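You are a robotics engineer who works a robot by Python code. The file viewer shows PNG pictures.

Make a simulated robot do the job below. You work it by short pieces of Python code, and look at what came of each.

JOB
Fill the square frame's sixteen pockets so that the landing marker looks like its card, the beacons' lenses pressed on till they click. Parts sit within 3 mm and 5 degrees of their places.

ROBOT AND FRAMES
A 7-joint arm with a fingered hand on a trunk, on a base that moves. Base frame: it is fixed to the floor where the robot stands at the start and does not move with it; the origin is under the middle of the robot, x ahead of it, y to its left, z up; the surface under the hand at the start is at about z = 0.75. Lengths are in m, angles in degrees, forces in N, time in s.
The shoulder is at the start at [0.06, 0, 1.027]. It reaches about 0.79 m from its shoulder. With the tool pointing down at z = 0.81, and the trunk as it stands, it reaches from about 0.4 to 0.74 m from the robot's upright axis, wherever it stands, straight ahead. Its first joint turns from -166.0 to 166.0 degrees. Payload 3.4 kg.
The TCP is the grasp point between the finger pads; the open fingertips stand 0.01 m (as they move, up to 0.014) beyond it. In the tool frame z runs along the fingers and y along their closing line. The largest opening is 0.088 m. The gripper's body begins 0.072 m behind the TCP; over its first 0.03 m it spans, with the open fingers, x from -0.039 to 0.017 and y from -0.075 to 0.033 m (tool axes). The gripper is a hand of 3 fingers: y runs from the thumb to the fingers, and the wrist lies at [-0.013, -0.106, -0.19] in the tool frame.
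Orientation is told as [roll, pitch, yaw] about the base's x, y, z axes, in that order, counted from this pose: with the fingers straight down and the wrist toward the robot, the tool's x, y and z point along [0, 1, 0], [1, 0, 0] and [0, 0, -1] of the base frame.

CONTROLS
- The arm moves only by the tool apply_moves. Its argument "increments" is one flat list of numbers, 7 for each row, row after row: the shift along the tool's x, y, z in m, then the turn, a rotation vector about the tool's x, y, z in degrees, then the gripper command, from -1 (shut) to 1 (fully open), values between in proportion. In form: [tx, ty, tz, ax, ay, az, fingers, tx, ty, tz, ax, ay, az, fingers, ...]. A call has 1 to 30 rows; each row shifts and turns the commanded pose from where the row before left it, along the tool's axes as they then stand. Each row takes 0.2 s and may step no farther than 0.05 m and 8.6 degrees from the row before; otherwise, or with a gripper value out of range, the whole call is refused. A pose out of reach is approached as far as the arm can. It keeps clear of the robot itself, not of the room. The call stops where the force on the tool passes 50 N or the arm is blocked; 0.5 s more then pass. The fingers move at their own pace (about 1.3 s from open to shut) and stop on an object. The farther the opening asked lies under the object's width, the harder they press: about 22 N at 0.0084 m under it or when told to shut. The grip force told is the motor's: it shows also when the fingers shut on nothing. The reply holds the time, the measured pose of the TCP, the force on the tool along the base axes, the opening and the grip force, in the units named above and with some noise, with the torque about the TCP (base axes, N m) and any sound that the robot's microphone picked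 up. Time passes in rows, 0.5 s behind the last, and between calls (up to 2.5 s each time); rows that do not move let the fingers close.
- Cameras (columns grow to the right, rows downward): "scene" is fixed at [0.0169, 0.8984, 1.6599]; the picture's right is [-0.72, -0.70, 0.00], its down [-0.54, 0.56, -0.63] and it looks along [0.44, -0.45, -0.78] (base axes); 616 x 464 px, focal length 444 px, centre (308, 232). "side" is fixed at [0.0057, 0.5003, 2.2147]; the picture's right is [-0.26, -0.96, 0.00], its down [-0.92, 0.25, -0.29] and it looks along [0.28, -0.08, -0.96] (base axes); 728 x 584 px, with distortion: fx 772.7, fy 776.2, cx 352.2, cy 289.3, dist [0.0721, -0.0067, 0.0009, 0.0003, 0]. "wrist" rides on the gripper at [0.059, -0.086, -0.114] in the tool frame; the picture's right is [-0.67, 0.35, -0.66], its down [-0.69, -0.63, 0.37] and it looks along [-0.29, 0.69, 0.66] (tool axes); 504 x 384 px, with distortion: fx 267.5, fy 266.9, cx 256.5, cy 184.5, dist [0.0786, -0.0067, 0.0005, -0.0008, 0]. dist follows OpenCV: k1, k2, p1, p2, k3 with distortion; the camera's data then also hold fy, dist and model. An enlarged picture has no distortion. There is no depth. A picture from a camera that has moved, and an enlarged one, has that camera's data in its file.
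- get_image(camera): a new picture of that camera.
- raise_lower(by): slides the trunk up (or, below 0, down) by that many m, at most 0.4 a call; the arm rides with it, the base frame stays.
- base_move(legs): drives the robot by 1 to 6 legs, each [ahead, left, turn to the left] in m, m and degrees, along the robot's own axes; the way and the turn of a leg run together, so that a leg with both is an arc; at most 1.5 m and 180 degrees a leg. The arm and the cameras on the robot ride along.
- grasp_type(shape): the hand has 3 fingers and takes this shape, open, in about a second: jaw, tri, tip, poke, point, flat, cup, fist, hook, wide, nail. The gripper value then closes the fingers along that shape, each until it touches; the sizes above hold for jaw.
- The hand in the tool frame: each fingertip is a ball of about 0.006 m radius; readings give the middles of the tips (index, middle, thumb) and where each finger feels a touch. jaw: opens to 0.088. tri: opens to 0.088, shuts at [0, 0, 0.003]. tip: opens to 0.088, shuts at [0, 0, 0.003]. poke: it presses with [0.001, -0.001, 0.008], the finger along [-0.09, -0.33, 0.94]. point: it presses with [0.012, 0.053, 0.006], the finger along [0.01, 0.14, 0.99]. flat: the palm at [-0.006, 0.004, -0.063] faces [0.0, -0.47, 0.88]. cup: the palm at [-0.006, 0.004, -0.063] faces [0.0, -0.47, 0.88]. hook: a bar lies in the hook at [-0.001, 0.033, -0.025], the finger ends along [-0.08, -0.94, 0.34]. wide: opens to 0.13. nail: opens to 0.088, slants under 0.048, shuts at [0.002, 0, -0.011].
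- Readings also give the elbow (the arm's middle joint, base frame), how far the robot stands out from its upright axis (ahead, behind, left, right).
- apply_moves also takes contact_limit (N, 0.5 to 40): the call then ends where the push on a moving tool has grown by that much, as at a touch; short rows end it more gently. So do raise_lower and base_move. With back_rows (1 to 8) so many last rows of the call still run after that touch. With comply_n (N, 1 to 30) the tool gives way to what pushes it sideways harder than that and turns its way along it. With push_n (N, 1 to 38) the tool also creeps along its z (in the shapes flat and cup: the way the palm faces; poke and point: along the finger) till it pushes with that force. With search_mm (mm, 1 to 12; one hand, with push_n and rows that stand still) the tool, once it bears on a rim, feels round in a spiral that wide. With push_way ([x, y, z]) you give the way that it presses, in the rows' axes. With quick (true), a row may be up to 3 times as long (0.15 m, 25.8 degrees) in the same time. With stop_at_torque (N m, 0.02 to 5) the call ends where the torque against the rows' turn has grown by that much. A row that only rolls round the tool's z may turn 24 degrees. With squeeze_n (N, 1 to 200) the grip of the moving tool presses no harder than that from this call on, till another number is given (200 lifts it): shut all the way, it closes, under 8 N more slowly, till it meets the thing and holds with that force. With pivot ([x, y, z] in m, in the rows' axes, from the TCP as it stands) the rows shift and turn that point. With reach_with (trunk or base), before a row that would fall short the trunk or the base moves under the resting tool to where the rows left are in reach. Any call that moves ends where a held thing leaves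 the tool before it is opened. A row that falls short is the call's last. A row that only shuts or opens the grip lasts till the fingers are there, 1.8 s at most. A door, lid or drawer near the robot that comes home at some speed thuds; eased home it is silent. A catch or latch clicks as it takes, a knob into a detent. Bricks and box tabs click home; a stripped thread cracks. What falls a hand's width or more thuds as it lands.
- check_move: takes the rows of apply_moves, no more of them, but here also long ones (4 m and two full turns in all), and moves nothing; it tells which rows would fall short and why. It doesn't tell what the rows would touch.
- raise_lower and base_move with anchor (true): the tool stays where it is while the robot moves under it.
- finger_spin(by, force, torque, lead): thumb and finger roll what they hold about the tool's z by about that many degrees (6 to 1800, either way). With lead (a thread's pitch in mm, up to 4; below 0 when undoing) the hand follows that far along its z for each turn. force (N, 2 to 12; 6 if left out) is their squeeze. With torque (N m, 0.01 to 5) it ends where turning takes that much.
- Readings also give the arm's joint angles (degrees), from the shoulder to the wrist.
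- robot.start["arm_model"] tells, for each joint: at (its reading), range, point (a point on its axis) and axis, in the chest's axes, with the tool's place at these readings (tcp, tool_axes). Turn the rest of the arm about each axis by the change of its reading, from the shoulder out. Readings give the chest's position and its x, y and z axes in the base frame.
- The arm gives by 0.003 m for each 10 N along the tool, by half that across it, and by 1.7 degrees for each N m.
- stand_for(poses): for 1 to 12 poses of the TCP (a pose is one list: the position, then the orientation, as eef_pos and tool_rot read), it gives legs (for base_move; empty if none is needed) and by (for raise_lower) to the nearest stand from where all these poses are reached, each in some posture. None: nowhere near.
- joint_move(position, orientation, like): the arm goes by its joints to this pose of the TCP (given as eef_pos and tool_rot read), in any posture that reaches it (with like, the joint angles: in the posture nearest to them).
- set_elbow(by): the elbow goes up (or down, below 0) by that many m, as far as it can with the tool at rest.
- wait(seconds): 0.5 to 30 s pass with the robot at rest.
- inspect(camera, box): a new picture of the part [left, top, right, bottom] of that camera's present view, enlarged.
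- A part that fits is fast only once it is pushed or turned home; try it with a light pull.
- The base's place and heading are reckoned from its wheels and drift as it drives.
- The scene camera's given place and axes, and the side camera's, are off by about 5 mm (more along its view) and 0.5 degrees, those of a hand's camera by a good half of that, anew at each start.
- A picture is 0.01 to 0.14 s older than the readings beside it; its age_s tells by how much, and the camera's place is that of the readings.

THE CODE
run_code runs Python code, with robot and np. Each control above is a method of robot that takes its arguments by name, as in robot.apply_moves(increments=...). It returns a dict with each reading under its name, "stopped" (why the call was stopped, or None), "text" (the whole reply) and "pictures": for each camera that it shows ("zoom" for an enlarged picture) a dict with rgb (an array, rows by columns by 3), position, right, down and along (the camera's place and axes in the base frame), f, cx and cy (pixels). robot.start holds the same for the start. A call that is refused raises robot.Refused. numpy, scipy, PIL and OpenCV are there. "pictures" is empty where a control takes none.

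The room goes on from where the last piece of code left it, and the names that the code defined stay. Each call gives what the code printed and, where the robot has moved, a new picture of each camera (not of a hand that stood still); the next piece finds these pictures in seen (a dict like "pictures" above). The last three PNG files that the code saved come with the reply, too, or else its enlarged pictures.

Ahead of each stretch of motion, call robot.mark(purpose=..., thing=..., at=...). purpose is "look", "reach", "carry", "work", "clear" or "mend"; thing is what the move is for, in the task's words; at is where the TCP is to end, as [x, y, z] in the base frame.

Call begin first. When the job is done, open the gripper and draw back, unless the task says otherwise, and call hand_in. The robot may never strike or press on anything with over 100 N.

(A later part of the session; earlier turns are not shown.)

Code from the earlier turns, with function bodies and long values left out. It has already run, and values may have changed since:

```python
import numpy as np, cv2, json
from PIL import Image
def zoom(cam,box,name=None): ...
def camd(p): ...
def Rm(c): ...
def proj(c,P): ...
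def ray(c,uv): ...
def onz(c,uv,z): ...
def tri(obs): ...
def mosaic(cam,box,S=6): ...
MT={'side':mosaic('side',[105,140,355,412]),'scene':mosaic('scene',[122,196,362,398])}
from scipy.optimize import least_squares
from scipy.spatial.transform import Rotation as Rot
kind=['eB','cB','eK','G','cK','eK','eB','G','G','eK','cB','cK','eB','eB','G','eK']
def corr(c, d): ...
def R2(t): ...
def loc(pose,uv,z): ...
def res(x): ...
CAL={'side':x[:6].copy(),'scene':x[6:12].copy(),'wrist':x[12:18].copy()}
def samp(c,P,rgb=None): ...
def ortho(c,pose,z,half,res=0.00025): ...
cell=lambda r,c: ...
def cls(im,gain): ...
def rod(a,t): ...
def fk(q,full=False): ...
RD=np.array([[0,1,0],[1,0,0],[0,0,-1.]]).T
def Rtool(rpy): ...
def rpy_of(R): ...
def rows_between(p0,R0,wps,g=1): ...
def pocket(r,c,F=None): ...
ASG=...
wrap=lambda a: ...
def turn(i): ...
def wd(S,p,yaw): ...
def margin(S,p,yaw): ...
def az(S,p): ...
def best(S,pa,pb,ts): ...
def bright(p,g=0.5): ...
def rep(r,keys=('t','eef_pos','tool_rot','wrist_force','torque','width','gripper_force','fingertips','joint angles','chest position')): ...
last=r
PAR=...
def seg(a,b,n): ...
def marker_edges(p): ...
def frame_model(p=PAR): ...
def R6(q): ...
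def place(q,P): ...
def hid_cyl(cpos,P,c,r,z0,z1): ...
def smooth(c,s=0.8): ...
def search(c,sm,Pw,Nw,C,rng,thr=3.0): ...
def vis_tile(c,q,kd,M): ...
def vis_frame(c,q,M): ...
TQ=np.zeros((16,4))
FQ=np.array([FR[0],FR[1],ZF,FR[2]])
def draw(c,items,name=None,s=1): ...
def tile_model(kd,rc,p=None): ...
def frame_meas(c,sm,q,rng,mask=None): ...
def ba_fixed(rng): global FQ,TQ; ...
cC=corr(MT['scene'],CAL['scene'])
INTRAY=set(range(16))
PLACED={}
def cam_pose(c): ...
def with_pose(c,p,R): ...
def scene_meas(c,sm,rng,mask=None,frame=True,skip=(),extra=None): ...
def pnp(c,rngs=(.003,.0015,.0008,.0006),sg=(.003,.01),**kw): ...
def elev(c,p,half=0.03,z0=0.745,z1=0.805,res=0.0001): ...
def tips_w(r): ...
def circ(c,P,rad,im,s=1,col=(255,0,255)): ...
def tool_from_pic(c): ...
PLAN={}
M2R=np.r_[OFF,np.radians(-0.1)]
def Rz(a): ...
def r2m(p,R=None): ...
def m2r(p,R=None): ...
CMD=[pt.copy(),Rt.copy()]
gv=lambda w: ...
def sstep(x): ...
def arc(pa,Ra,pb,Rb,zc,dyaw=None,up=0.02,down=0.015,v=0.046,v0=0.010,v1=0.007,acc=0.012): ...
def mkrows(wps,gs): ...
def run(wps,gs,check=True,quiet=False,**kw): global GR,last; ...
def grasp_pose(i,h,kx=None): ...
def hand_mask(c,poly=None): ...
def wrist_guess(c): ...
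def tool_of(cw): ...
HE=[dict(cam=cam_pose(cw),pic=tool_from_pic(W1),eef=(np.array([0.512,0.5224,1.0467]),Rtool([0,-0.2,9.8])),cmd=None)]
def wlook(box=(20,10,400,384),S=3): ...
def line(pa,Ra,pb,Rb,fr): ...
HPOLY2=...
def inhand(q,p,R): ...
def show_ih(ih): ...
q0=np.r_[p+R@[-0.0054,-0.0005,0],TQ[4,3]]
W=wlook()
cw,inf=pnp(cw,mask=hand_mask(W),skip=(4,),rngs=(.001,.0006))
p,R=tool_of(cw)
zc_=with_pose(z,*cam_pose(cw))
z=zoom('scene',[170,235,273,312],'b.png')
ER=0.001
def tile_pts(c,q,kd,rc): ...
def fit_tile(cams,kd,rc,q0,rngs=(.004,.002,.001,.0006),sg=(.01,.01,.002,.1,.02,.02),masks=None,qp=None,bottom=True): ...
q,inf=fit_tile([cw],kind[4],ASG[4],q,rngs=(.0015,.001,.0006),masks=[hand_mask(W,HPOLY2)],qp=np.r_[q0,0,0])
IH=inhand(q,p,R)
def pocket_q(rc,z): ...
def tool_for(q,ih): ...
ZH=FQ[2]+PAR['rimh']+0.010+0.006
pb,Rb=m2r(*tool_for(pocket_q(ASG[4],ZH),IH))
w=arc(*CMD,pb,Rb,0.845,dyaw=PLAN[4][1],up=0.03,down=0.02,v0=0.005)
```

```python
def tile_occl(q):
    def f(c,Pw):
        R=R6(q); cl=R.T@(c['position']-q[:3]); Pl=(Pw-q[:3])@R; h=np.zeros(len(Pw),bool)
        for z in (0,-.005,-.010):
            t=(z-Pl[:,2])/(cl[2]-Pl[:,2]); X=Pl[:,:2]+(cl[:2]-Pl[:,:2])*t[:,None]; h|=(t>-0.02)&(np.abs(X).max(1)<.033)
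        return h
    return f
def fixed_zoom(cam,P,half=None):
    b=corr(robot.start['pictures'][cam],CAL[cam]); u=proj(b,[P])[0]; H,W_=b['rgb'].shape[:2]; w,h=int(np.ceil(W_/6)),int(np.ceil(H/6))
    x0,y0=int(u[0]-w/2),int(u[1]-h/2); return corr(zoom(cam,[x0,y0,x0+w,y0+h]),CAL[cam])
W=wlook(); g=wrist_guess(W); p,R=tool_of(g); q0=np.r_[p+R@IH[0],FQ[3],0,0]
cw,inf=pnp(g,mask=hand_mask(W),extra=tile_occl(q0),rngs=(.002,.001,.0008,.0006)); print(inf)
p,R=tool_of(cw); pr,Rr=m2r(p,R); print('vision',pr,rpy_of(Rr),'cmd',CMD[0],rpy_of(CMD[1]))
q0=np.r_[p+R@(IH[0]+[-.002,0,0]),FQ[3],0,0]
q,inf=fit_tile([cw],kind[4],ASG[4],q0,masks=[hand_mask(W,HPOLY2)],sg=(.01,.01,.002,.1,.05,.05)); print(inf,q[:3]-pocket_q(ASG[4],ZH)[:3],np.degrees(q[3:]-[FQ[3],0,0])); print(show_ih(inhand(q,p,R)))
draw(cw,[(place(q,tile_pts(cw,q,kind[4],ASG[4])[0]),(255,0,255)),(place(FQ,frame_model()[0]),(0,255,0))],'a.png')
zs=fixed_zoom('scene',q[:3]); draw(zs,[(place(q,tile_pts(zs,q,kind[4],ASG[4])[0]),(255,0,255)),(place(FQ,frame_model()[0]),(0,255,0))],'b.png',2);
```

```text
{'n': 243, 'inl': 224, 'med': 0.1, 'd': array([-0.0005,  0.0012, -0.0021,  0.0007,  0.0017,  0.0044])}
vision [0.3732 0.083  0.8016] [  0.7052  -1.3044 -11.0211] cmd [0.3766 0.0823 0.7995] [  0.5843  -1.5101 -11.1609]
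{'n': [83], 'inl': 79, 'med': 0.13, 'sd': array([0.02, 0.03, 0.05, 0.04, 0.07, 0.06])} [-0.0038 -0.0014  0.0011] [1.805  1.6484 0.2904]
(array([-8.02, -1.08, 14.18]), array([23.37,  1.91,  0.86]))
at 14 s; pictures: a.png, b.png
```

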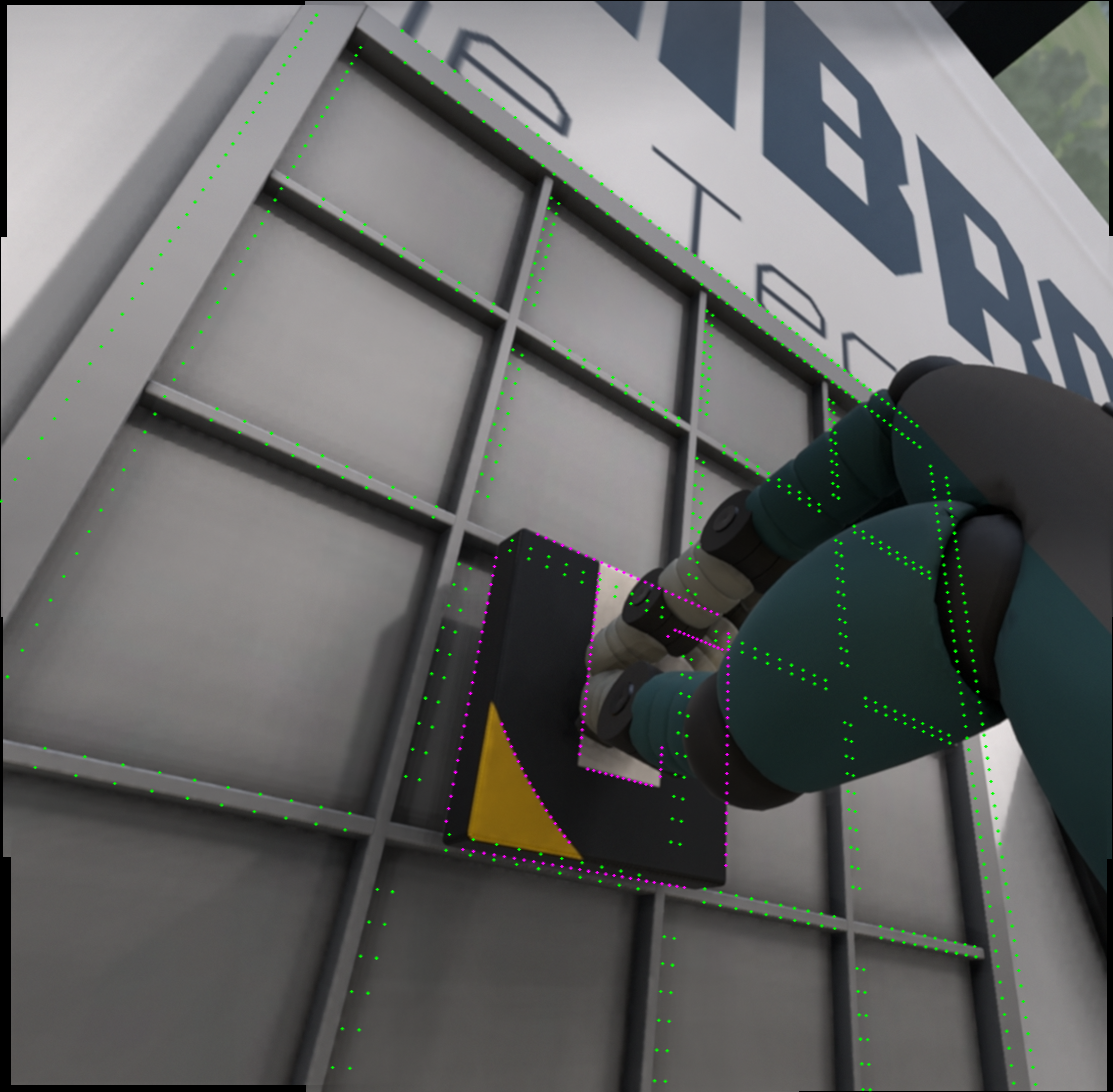

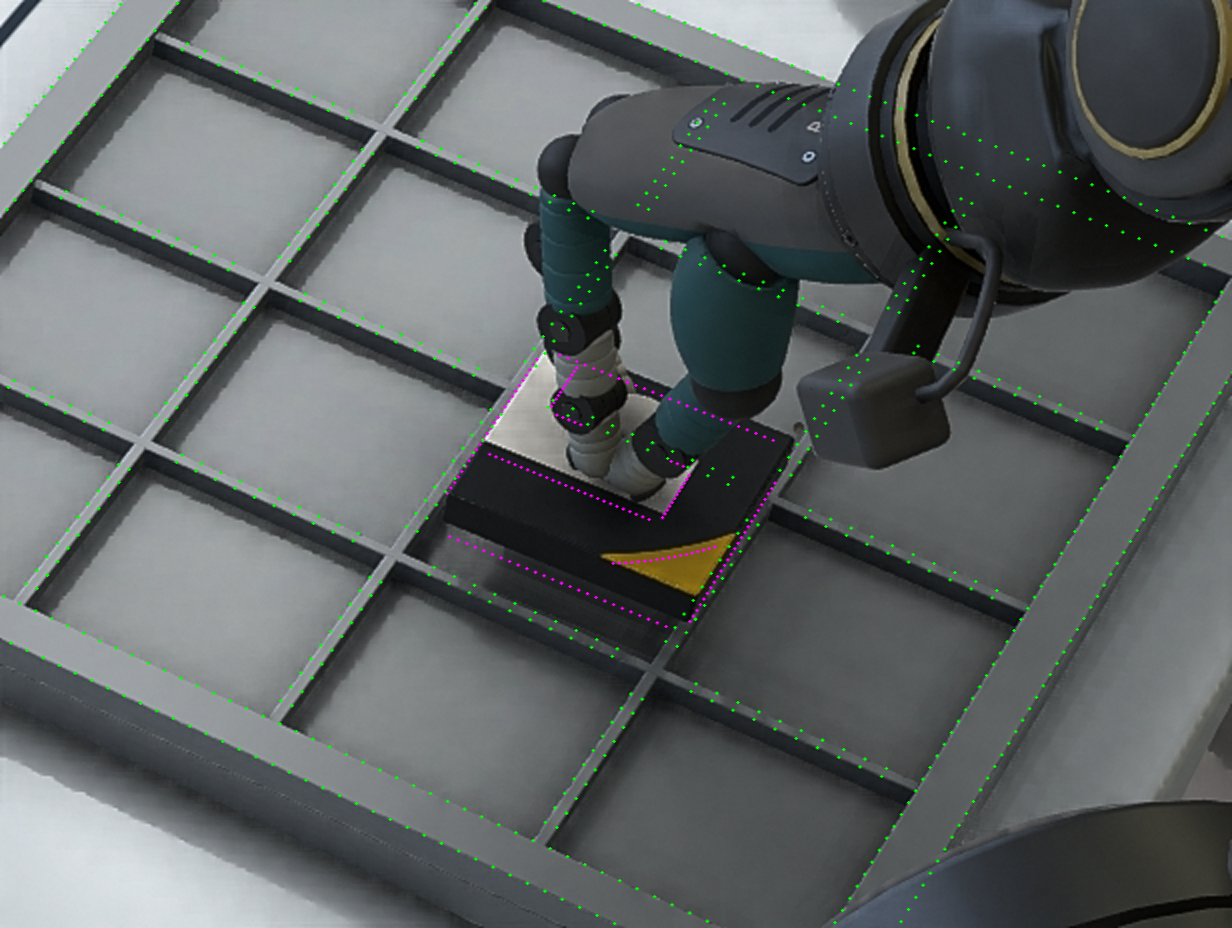

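```python
def grads(c):
    if 'gx' not in c:
        g=np.log(cv2.GaussianBlur(c['rgb'].astype(np.float32),(0,0),1.5)+20)
        c['gx']=cv2.Sobel(g,cv2.CV_32F,1,0)/8; c['gy']=cv2.Sobel(g,cv2.CV_32F,0,1)/8
    return c['gx'],c['gy']
def coarse(c,Pw,Nw,C,shifts,mask=None):
    gx,gy=grads(c); uv=proj(c,Pw); H,W_=gx.shape[:2]
    ok=(uv[:,0]>15)&(uv[:,0]<W_-15)&(uv[:,1]>15)&(uv[:,1]<H-15)&((Pw-c['position'])@c['along']>.03)
    if mask is not None:
        u=np.clip(uv,0,[W_-1,H-1]).astype(int); ok&=~mask[u[:,1],u[:,0]]
    Pw,Nw,C,uv=Pw[ok],Nw[ok],C[ok],uv[ok]
    t=proj(c,Pw+np.cross(Nw,[0,0,1.])*1e-4)-uv; t/=np.linalg.norm(t,axis=1)[:,None]; n=np.c_[-t[:,1],t[:,0]]; n*=np.sign((n*(proj(c,Pw+Nw*1e-4)-uv)).sum(1))[:,None]
    U=(proj(c,(Pw[None]+shifts[:,None]).reshape(-1,3))-.5).astype(np.float32).reshape(len(shifts),len(Pw),2)
    d=cv2.remap(gx,U[...,0],U[...,1],cv2.INTER_LINEAR)*n[None,:,0,None]+cv2.remap(gy,U[...,0],U[...,1],cv2.INTER_LINEAR)*n[None,:,1,None]
    cn=np.linalg.norm(C,axis=1); s=np.where(cn>0,np.maximum((d*(C/np.maximum(cn,1e-9)[:,None])[None]).sum(2),0),np.linalg.norm(d,axis=2))
    return np.sqrt(np.minimum(s,.15)).mean(1)
def grid(r,s):
    a=np.arange(-r,r+s/2,s); A,B=np.meshgrid(a,a); return np.c_[A.ravel(),B.ravel(),0*A.ravel()]
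def frame_pts(c):
    M=frame_model(); Pw=place(FQ,M[0]); Nw=M[1]@R6(FQ).T; sil=vis_frame(c,FQ,M); C=np.where((~sil)[:,None],np.array([1,1,1.]),0)
    ok=np.ones(len(Pw),bool)
    for i,q in PLACED.items():   # ribs beside placed tiles are hidden
        ok&=~((M[3]==3)&tile_occl(q)(c,Pw))
        ok&=~((M[3]==4)&~sil&(np.abs((Pw-q[:3])@R6(q))[:,:2].max(1)<.034))
    return Pw[ok],Nw[ok],C[ok]
def static_pts(c,skip=(),extra=None):
    Ps=[];Ns=[];Cs=[]
    near=lambda q,d: c['position'][2]>1.3 or np.linalg.norm(c['position'][:2]-q[:2])<d
    for i,q in [(i,TQ[i]) for i in INTRAY]+list(PLACED.items()):
        if i in skip or not near(q,.26): continue
        P,N,C,K=tile_pts(c,q,kind[i],ASG[i]); k=(K!=6) if i in INTRAY else (K==0)|((K==2)&(i not in CAPPED))|((K==1)&(kind[i]=='G'))
        Ps.append(place(q,P[k]));Ns.append(N[k]@R6(q).T);Cs.append(C[k])
    if near(FQ,.33):
        a,b,d=frame_pts(c); Ps.append(a);Ns.append(b);Cs.append(d)
    P,N,C=np.vstack(Ps),np.vstack(Ns),np.vstack(Cs); ok=(P-c['position'])@c['along']>.03
    for i,q in [(i,TQ[i]) for i in INTRAY]+list(PLACED.items()):
        if i in skip or not near(q,.26): continue
        r_,h_=(.019,.03) if i in CAPPED else (PAR['pr'],PAR['ph']) if kind[i]=='G' else (PAR['kr'],PAR['kh'])
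        ok&=~hid_cyl(c['position'],P,q[:2],r_+.001,q[2]+.001,q[2]+h_)
    if extra is not None: ok&=~extra(c,P)
    return P[ok],N[ok],C[ok]
CAPPED=set()
def unmasked(c,Pw,m):
    if m is None: return np.ones(len(Pw),bool)
    uv=np.clip(proj(c,Pw),0,[m.shape[1]-1,m.shape[0]-1]).astype(int); return ~m[uv[:,1],uv[:,0]]
def pnp(c,mask=None,skip=(),extra=None,co=.007,rngs=(.0015,.001,.0007,.0005),sg=(.003,.006)):
    sm=smooth(c); P,N,C=static_pts(c,skip,extra); c0=dict(c)
    if co:
        G=np.vstack([grid(co,.0007)+[0,0,dz] for dz in(-.002,-.001,0,.001,.002)]); s=coarse(c,P,N,C,G,mask); c0['position']=c['position']-G[s.argmax()]
    d=np.zeros(6); sgv=np.r_[[sg[0]]*3,[sg[1]]*3]
    for rng in rngs:
        cc_=corr(c0,d); u,n,sc,ok=search(cc_,sm,P,N,C,rng,thr=2.0); vis=unmasked(cc_,P,mask); uv=proj(cc_,P); vis&=(uv>12).all(1)&(uv<np.array(sm.shape[1::-1])-12).all(1); ok&=vis
        f=lambda d: np.r_[((proj(corr(c0,d),P[ok])-u[ok])*n[ok]).sum(1),d/sgv*.3]
        s=least_squares(f,d,x_scale=.001,loss='cauchy',f_scale=max(.4,rng*np.median(sc[ok])*.25)); d=s.x
    e=np.abs(s.fun[:-6]); o=corr(c0,d); o['obs']=(P[ok],u[ok],n[ok])
    return o,dict(vis=int(vis.sum()),inl=int((e<.8).sum()),med=round(float(np.median(e)),2),shift=np.round((o['position']-c['position'])*1000,1))
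def held_fit(cw,i,q0,mask,co=.005,**kw):
    q0=np.array(q0,float); best_=None
    if co:
        for dy in np.radians([-6,-4,-2,0,2,4,6]):
            q=q0+[0,0,0,dy,0,0]; P,N,C,K=tile_pts(cw,q,kind[i],ASG[i]); G=grid(co,.0007); s=coarse(cw,place(q,P),N@R6(q).T,C,G,mask)
            if best_ is None or s.max()>best_[0]: best_=(s.max(),q+np.r_[G[s.argmax()],0,0,0])
        q0=best_[1]
    return fit_tile([cw],kind[i],ASG[i],q0,rngs=(.002,.0015,.001,.0006),masks=[mask],sg=(.01,.01,.002,.1,.05,.05),**kw)
IH=inhand(q,p,R)
cw,inf=pnp(g,mask=hand_mask(W),extra=tile_occl(q)); print(inf)
p,R=tool_of(cw); pr,Rr=m2r(p,R); print('vision',pr,rpy_of(Rr),'cmd',CMD[0],rpy_of(CMD[1]))
def q_from(ih,p,R):
    Rq=R@ih[1]; z=Rq[:,2]; tl=np.cross([0,0,1.],z); tl*=np.arcsin(min(1,np.linalg.norm(tl)))/max(np.linalg.norm(tl),1e-12); Ry=Rot.from_rotvec(-tl).as_matrix()@Rq
    return np.r_[p+R@ih[0],np.arctan2(Ry[1,0],Ry[0,0]),tl[:2]]
def err(q,rc,z):
    e=q-pocket_q(rc,z); return np.round(np.r_[e[:3]*1000,wrap(np.degrees(e[3:]))],2)
q,inf=held_fit(cw,4,q_from(IH,p,R),hand_mask(W,HPOLY2)); print(inf,err(q,ASG[4],ZH))
q2,inf=fit_tile([cw,zs],kind[4],ASG[4],q,rngs=(.001,.0006),masks=[hand_mask(W,HPOLY2),None],sg=(.01,.01,.002,.1,.05,.05)); print(inf,err(q2,ASG[4],ZH))
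q3,inf=fit_tile([zs],kind[4],ASG[4],q,rngs=(.001,.0006),sg=(.01,.01,.00001,.1,.0001,.0001)); print(inf,err(q3,ASG[4],ZH))
draw(cw,[(place(q,tile_pts(cw,q,kind[4],ASG[4])[0]),(255,0,255)),(place(FQ,frame_model()[0]),(0,255,0))],'a.png')
draw(zs,[(place(q,tile_pts(zs,q,kind[4],ASG[4])[0]),(255,0,255))],'b.png',2);
```

```text
{'vis': 446, 'inl': 418, 'med': 0.12, 'shift': array([-1.7, -3. ,  0.4])}
vision [0.3738 0.0794 0.8014] [  0.7462  -1.3326 -11.0104] cmd [0.3766 0.0823 0.7995] [  0.5843  -1.5101 -11.1609]
{'n': [82], 'inl': 79, 'med': 0.12, 'sd': array([0.02, 0.03, 0.05, 0.04, 0.07, 0.06])} [-3.11 -4.9   0.95  1.82  1.68  0.26]
{'n': [83, 142], 'inl': 215, 'med': 0.12, 'sd': array([0.02, 0.03, 0.04, 0.04, 0.05, 0.05])} [-3.11 -4.89  1.    1.76  1.67  0.3 ]
{'n': [138], 'inl': 134, 'med': 0.1, 'sd': array([0.02, 0.03, 0.01, 0.08, 0.01, 0.01])} [-3.03 -4.93  0.95  1.5   1.68  0.26]
at 14 s; pictures: a.png, b.png
```

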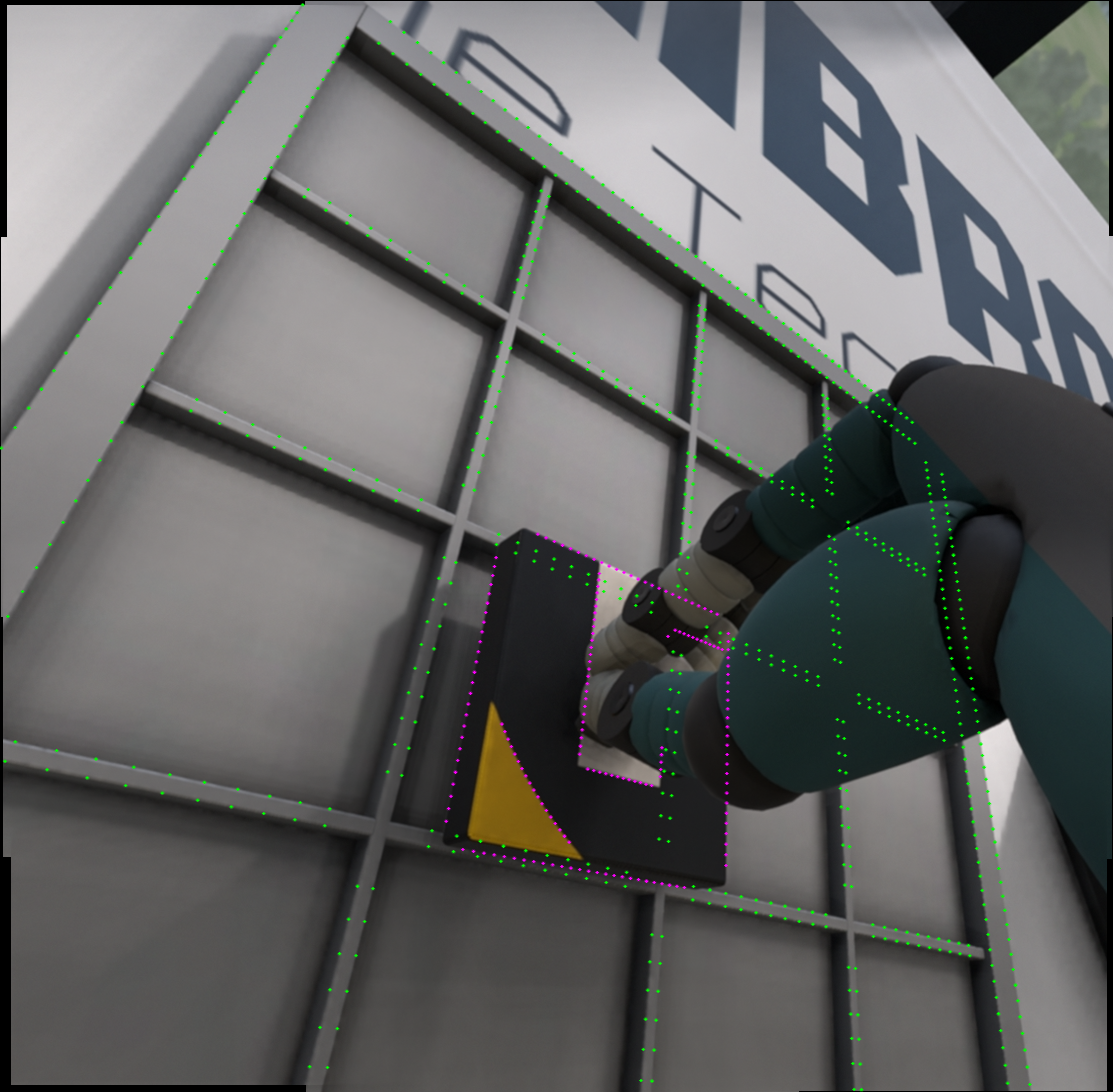

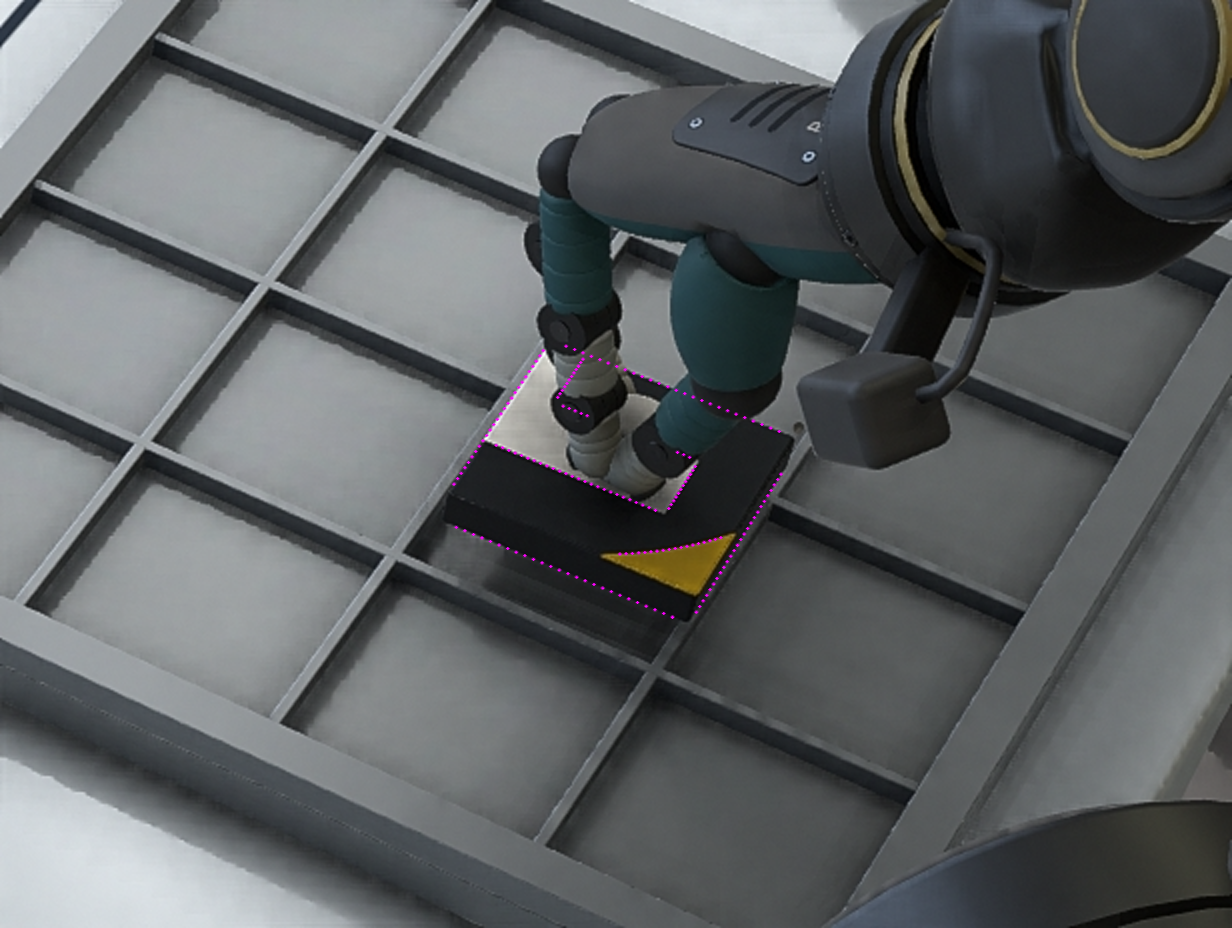

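```python
def he_add(cw,W): HE.append(dict(cam=cam_pose(cw),pic=tool_from_pic(W),eef=(np.array(last['eef_pos']),Rtool(last['tool_rot'])),cmd=tuple(CMD),q=last['joint angles']))
he_add(cw,W)
def cmd_for(q,qt,p,R):
    """commanded pose that takes the held thing from q to qt; p,R: the tool as seen (map)"""
    dR=R6(qt)@R6(q).T; pn=qt[:3]+dR@(p-q[:3]); Z=Rz(-M2R[3])
    return CMD[0]+Z@(pn-p), Z@dR@Z.T@CMD[1]
def measure(i,ih,co=.007,hco=.003,z=None,pics=False,he=True):
    W=wlook(); g=wrist_guess(W); p,R=tool_of(g)
    cw,inf=pnp(g,mask=hand_mask(W),skip=(i,),extra=tile_occl(q_from(ih,p,R)),co=co); p,R=tool_of(cw)
    q,inf2=held_fit(cw,i,q_from(ih,p,R),hand_mask(W,HPOLY2),co=hco); ih2=inhand(q,p,R); pr,Rr=m2r(p,R)
    print('  cam',inf,'vision-cmd',np.round((pr-CMD[0])*1000,2),np.round(np.degrees(Rot.from_matrix(Rr@CMD[1].T).as_rotvec()),2))
    print('  tile',inf2,'in hand',*show_ih(ih2))
    if z is not None: print('  off pocket',err(q,ASG[i],z))
    if he: he_add(cw,W)
    if pics: draw(cw,[(place(q,tile_pts(cw,q,kind[i],ASG[i])[0]),(255,0,255)),(cw['obs'][0],(0,255,0))],'a.png')
    return dict(q=q,p=p,R=R,ih=ih2,cw=cw,inf=inf,inf2=inf2)
IH=inhand(q,p,R)
ZRIB=FQ[2]+0.0097   # tile top when its bottom is level with the ribs' tops
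pb,Rb=cmd_for(q,pocket_q(ASG[4],ZRIB+0.002),p,R)
w=line(*CMD,pb,Rb,[.6,1,1])
r=run(w,-1)
m=measure(4,IH,z=ZRIB)
```

```text
stopped: None | t 16.2 | eef_pos [0.3782, 0.0884, 0.795] | tool_rot [-1.1, -2.1, -12.8] | wrist_force [0.5, -0.3, -0.7] | width 0.0005 | gripper_force 5.4 | fingertips [[0.0053, -0.0026, 0.0019], [-0.0085, 0.0098, 0.0035], [-0.0012, -0.0118, 0.0029]] | joint angles [128.8, 44.9, 58.3, 129.2, -49.9, 3.8, -15.2]
   extra: {'touch': [None, [-0.0092, 0.0063, 0.0041], [-0.0023, -0.0078, 0.0026]], "joints allow a turn about the tool's z of": [360.0, -180.0]}
   rows 3 pic-cmd mm [-1.15  1.14  1.97] deg [-0.07  0.14  0.17] chest z 1.0258
  cam {'vis': 447, 'inl': 411, 'med': 0.12, 'shift': array([-1.4, -3. , -0.3])} vision-cmd [-2.32 -1.63  1.7 ] [ 0.08 -0.02  0.15]
  tile {'n': [80], 'inl': 64, 'med': 0.24, 'sd': array([0.03, 0.04, 0.06, 0.07, 0.09, 0.07])} in hand [-8.11 -1.03 15.59] [33.39  1.42  1.14]
  off pocket [ 0.56  1.11  0.36 10.02  0.06 -0.7 ]
at 16 s; pictures: scene, wrist, side, 209_zoom.png, 210_zoom.png, 211_zoom.png
```

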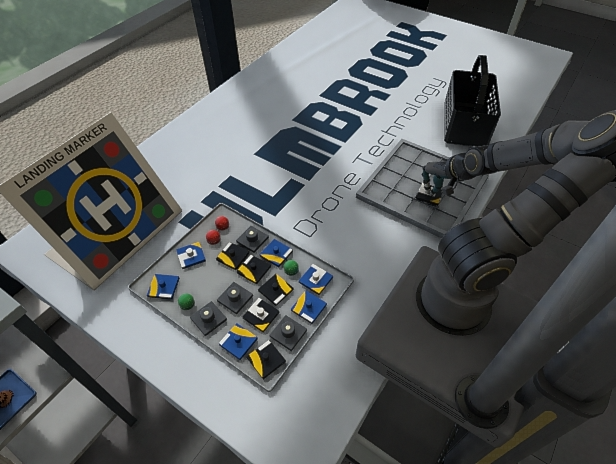

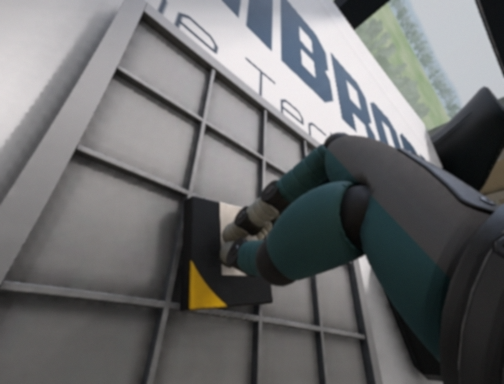

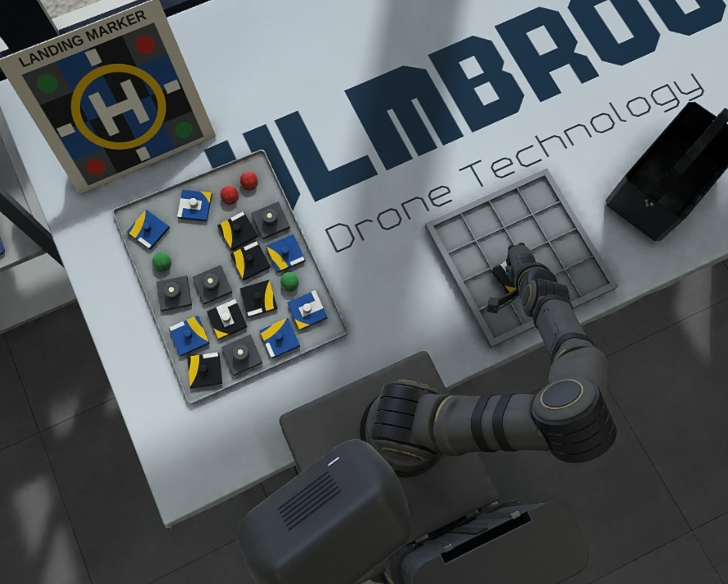

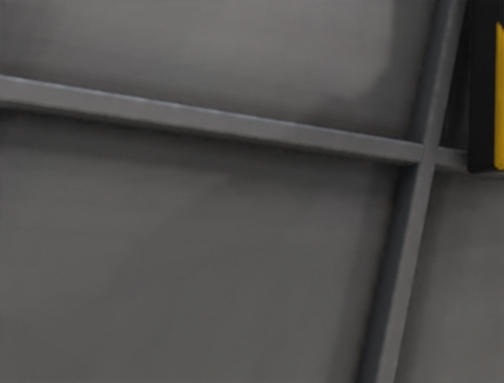

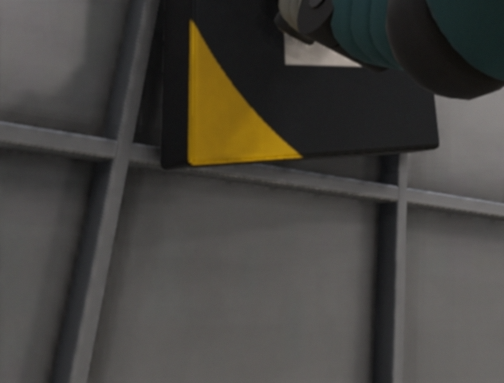

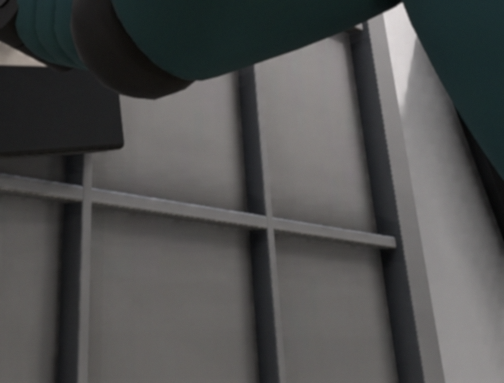

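```python
m=measure(4,m['ih'],z=ZRIB,pics=True,he=False)
zs=fixed_zoom('scene',m['q'][:3]); draw(zs,[(place(m['q'],tile_pts(zs,m['q'],kind[4],ASG[4])[0]),(255,0,255))],'b.png',2);
```

```text
cam {'vis': 441, 'inl': 407, 'med': 0.12, 'shift': array([-1.4, -3.1, -0.2])} vision-cmd [-2.32 -1.63  1.71] [ 0.08 -0.02  0.15]
  tile {'n': [82], 'inl': 66, 'med': 0.28, 'sd': array([0.03, 0.04, 0.06, 0.06, 0.09, 0.07])} in hand [-8.11 -1.03 15.6 ] [33.42  1.42  1.18]
  off pocket [ 0.56  1.11  0.36 10.06  0.1  -0.71]
at 16 s; pictures: a.png, b.png
```

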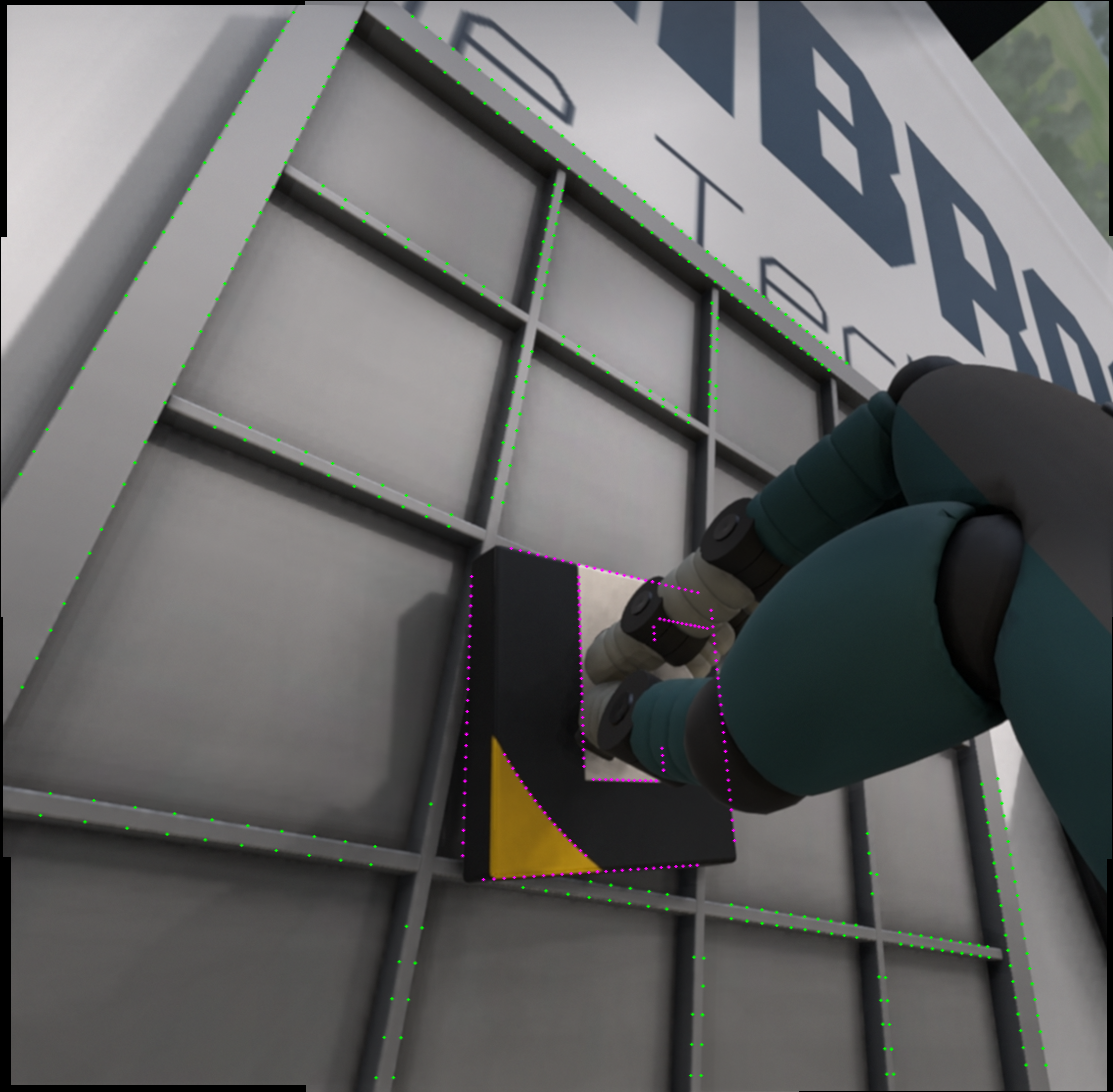

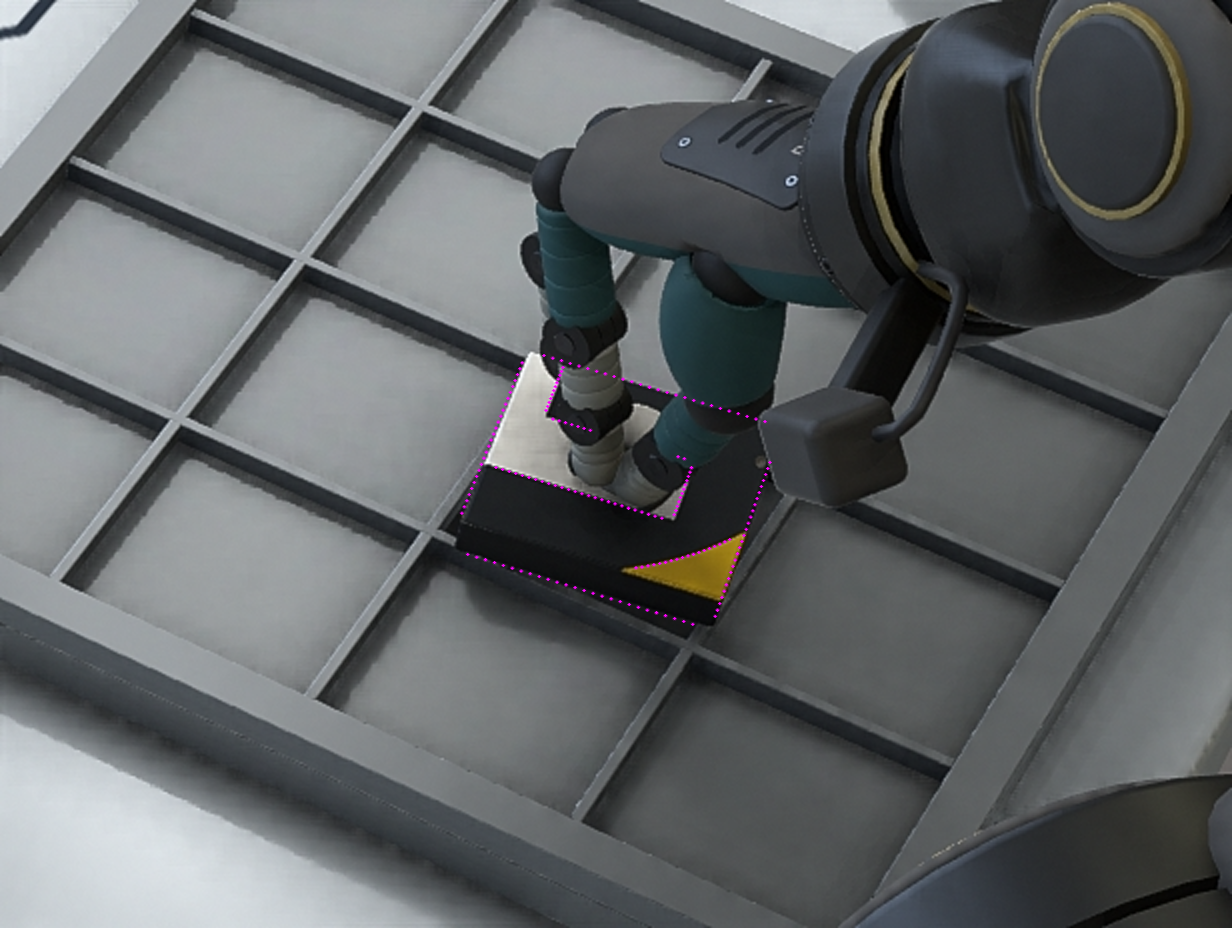

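```python
robot.mark(purpose='mend',thing='black centre tile',at=CMD[0].tolist())
pb,Rb=cmd_for(m['q'],pocket_q(ASG[4],ZRIB+0.0008),m['p'],m['R'])
r=run(line(*CMD,pb,Rb,[.4,.8,1]),-1)
m=measure(4,m['ih'],z=ZRIB,pics=True)
```

```text
stopped: None | t 17.5 | eef_pos [0.3818, 0.0863, 0.7932] | tool_rot [-1.5, -1.4, -22.9] | wrist_force [0.2, 0.4, 0.4] | width 0.0003 | gripper_force 6.8 | fingertips [[0.0052, -0.0023, 0.0021], [-0.0093, 0.009, 0.0037], [0.0006, -0.0112, 0.0031]] | joint angles [113.0, 32.4, 43.8, 132.0, -39.6, -6.9, -6.9]
   extra: {'touch': [None, [-0.0085, 0.0047, 0.0033], [-0.0028, -0.0075, 0.0033]], "joints allow a turn about the tool's z of": [360.0, -190.0]}
   rows 3 pic-cmd mm [-0.3   0.25  1.29] deg [-0.14  0.1   0.2 ] chest z 1.0258
  cam {'vis': 464, 'inl': 425, 'med': 0.11, 'shift': array([-1.4, -2.1, -0.7])} vision-cmd [-1.47 -1.6   0.53] [ 0.03 -0.11  0.09]
  tile {'n': [74], 'inl': 46, 'med': 0.46, 'sd': array([0.03, 0.07, 0.11, 0.09, 0.12, 0.09])} in hand [-8.34 -2.65 14.59] [34.71  2.8   0.25]
  off pocket [-0.74  0.47  0.59  1.19 -0.36  1.56]
at 17 s; pictures: scene, wrist, side, a.png
```

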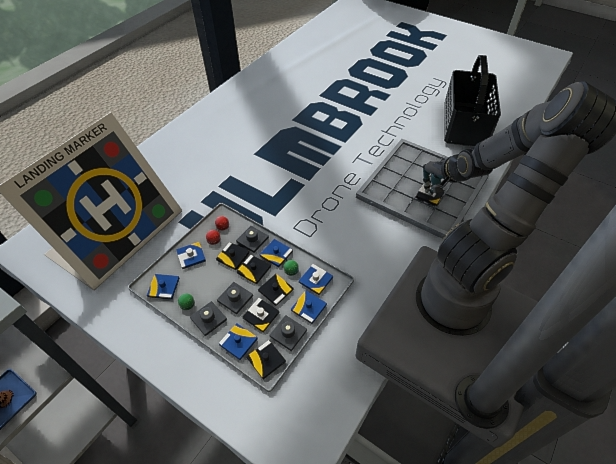

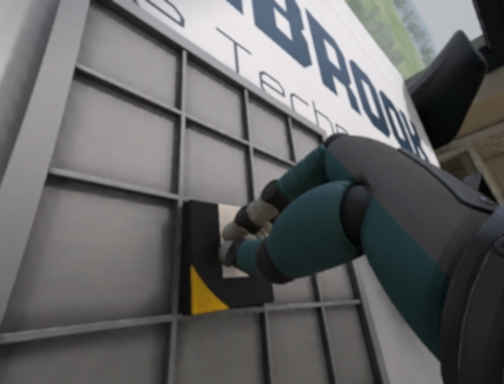

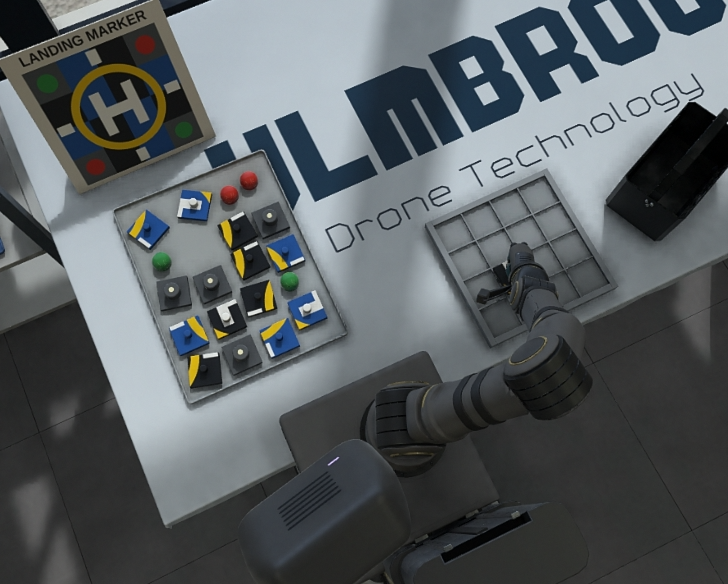

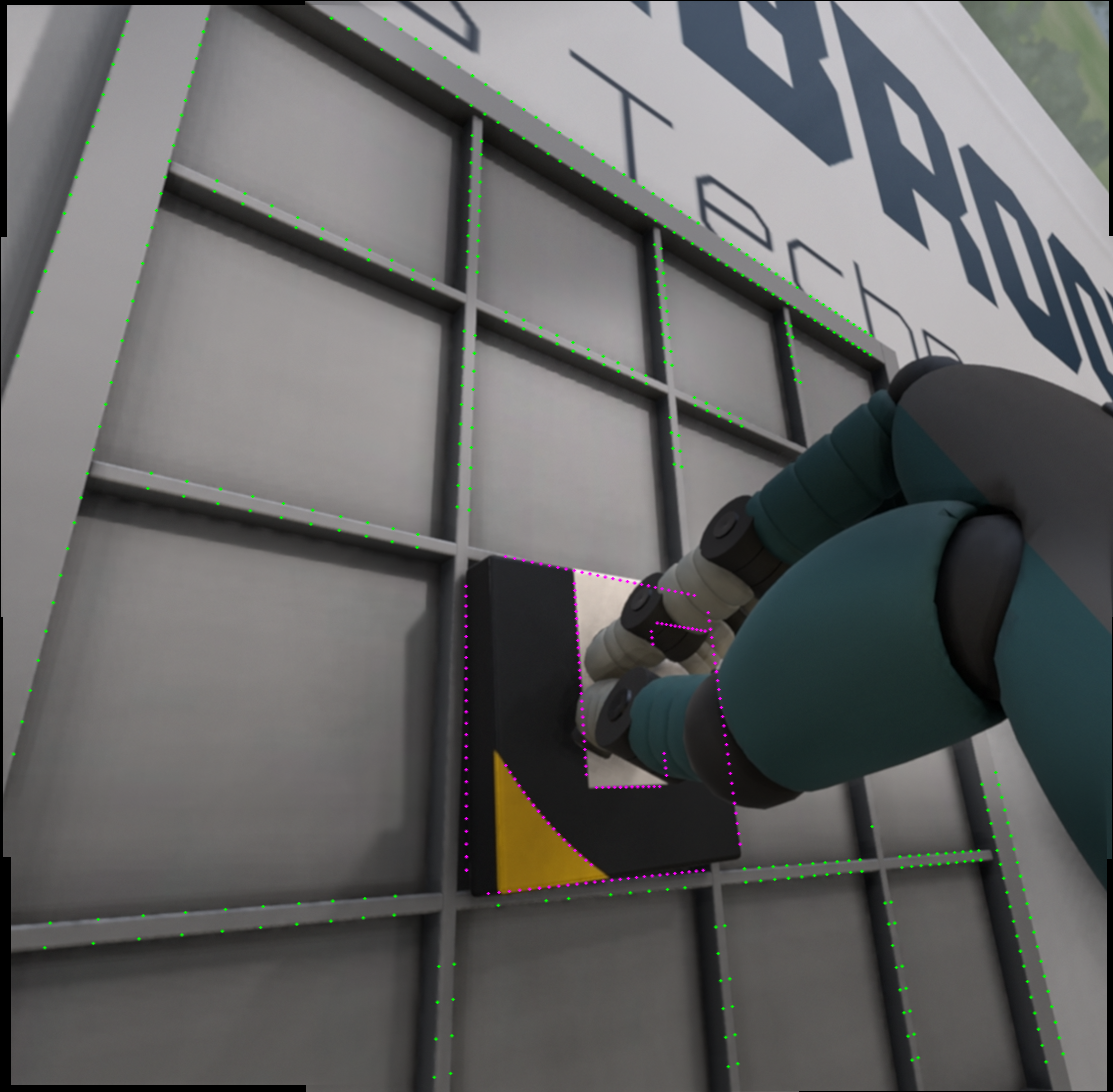

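```python
_tp=tile_pts
def tile_pts(c,q,kd,rc):
    P,N,C,K=_tp(c,q,kd,rc); C=C.copy()
    if kd[-1]=='K': C[K==6]=[-1,-1,-1]
    if kd=='G': C[K==6]=[-1,-1,-1]
    return P,N,C,K
def joint(m,i,cams=('scene',),pic=True,bottom=True,rngs=(.0012,.0008,.0006,.0004)):
    zs=[fixed_zoom(cn,m['q'][:3]) for cn in cams]; cw=m['cw']
    q,inf=fit_tile([cw]+zs,kind[i],ASG[i],m['q'],rngs=rngs,masks=[hand_mask(cw,HPOLY2)]+[None]*len(zs),sg=(.01,.01,.002,.1,.05,.05),bottom=bottom)
    if pic:
        ims=[]
        for c in [cw]+zs:
            s=1.5 if c is cw else 2.5; im=draw(c,[(place(q,tile_pts(c,q,kind[i],ASG[i])[0]),(255,0,255))],s=s); u=(proj(c,[q[:3]])[0]*s).astype(int)
            im=np.pad(im,((350,350),(350,350),(0,0))); ims.append(im[u[1]:u[1]+700,u[0]:u[0]+700])
        Image.fromarray(np.hstack(ims)).save('a.png')
    return q,inf
q,inf=joint(m,4,bottom=False); print(inf,err(q,ASG[4],ZRIB))
m['q']=q; q,inf=joint(m,4); print(inf,err(q,ASG[4],ZRIB))
```

```text
{'n': [59, 85], 'inl': 133, 'med': 0.15, 'sd': array([0.02, 0.06, 0.08, 0.05, 0.13, 0.08])} [-0.39  0.13  0.36  2.91 -0.03 -0.11]
{'n': [64, 118], 'inl': 167, 'med': 0.18, 'sd': array([0.02, 0.05, 0.07, 0.05, 0.11, 0.07])} [-0.4   0.14  0.34  2.96  0.21 -0.08]
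at 17 s; pictures: a.png
```

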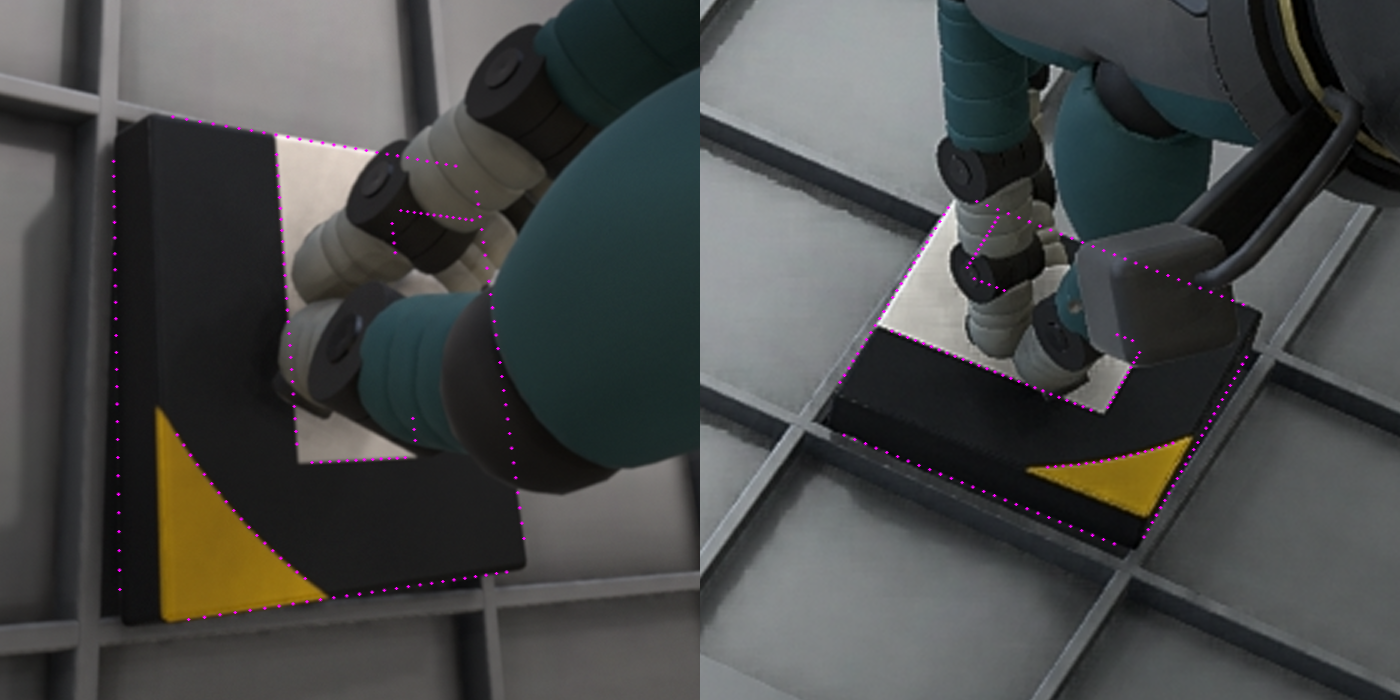

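```python
ZRIB=FQ[2]+0.0101
pb,Rb=cmd_for(q,pocket_q(ASG[4],ZRIB)+[0,0,0,np.radians(-0.3),0,0],m['p'],m['R'])
w=line(*CMD,pb,Rb,[1,1])+[(pb-[0,0,d],Rb) for d in (.002,.004,.006,.0075)]
robot.mark(purpose='carry',thing='black centre tile',at=w[-1][0].tolist())
r=run(w,-1,contact_limit=4); print(r['stopped'])
m=measure(4,inhand(q,m['p'],m['R']),z=ZRIB)
q,inf=joint(m,4,bottom=False); print(inf,err(q,ASG[4],ZRIB))
```

```text
stopped: stopped in row 6: the force on the tool changed by as much as was asked; the commanded pose now lies on the row's line, as far along as the tool got | t 19.3 | eef_pos [0.3811, 0.0862, 0.7894] | tool_rot [-1.7, -1.2, -26.1] | wrist_force [-0.5, 0.2, -0.5] | width 0.0003 | gripper_force 12.0 | fingertips [[0.0069, -0.0017, 0.0024], [-0.009, 0.0023, 0.0006], [-0.0011, -0.0047, 0.0009]] | joint angles [104.6, 29.8, 36.3, 132.8, -33.3, -10.3, -7.0]
   extra: {"joints allow a turn about the tool's z of": [360.0, -200.0], 'stopped in row 6': "the force on the tool changed by as much as was asked; the commanded pose now lies on the row's line, as far along as the tool got"}
   rows 6 pic-cmd mm [0.58 1.54 5.23] deg [-0.11  0.28  0.08] chest z 1.0258
stopped in row 6: the force on the tool changed by as much as was asked; the commanded pose now lies on the row's line, as far along as the tool got
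  cam {'vis': 465, 'inl': 425, 'med': 0.1, 'shift': array([-2.2, -2.6, -1.8])} vision-cmd [-2.03 -2.57 -1.75] [ 0.04 -0.17 -0.08]
  tile {'n': [38], 'inl': 38, 'med': 0.09, 'sd': array([0.3 , 0.41, 1.23, 0.82, 2.06, 1.02])} in hand [-9.16 -0.64 14.25] [36.93  1.31  2.11]
  off pocket [ 1.08 -0.71 -3.86  0.12  0.43 -0.26]
{'n': [12, 42], 'inl': 47, 'med': 0.09, 'sd': array([0.14, 0.19, 0.23, 0.15, 0.21, 0.31])} [ 4.55 -4.43 -8.29 -0.31 -1.21  2.22]
at 19 s; pictures: scene, wrist, side, a.png
```

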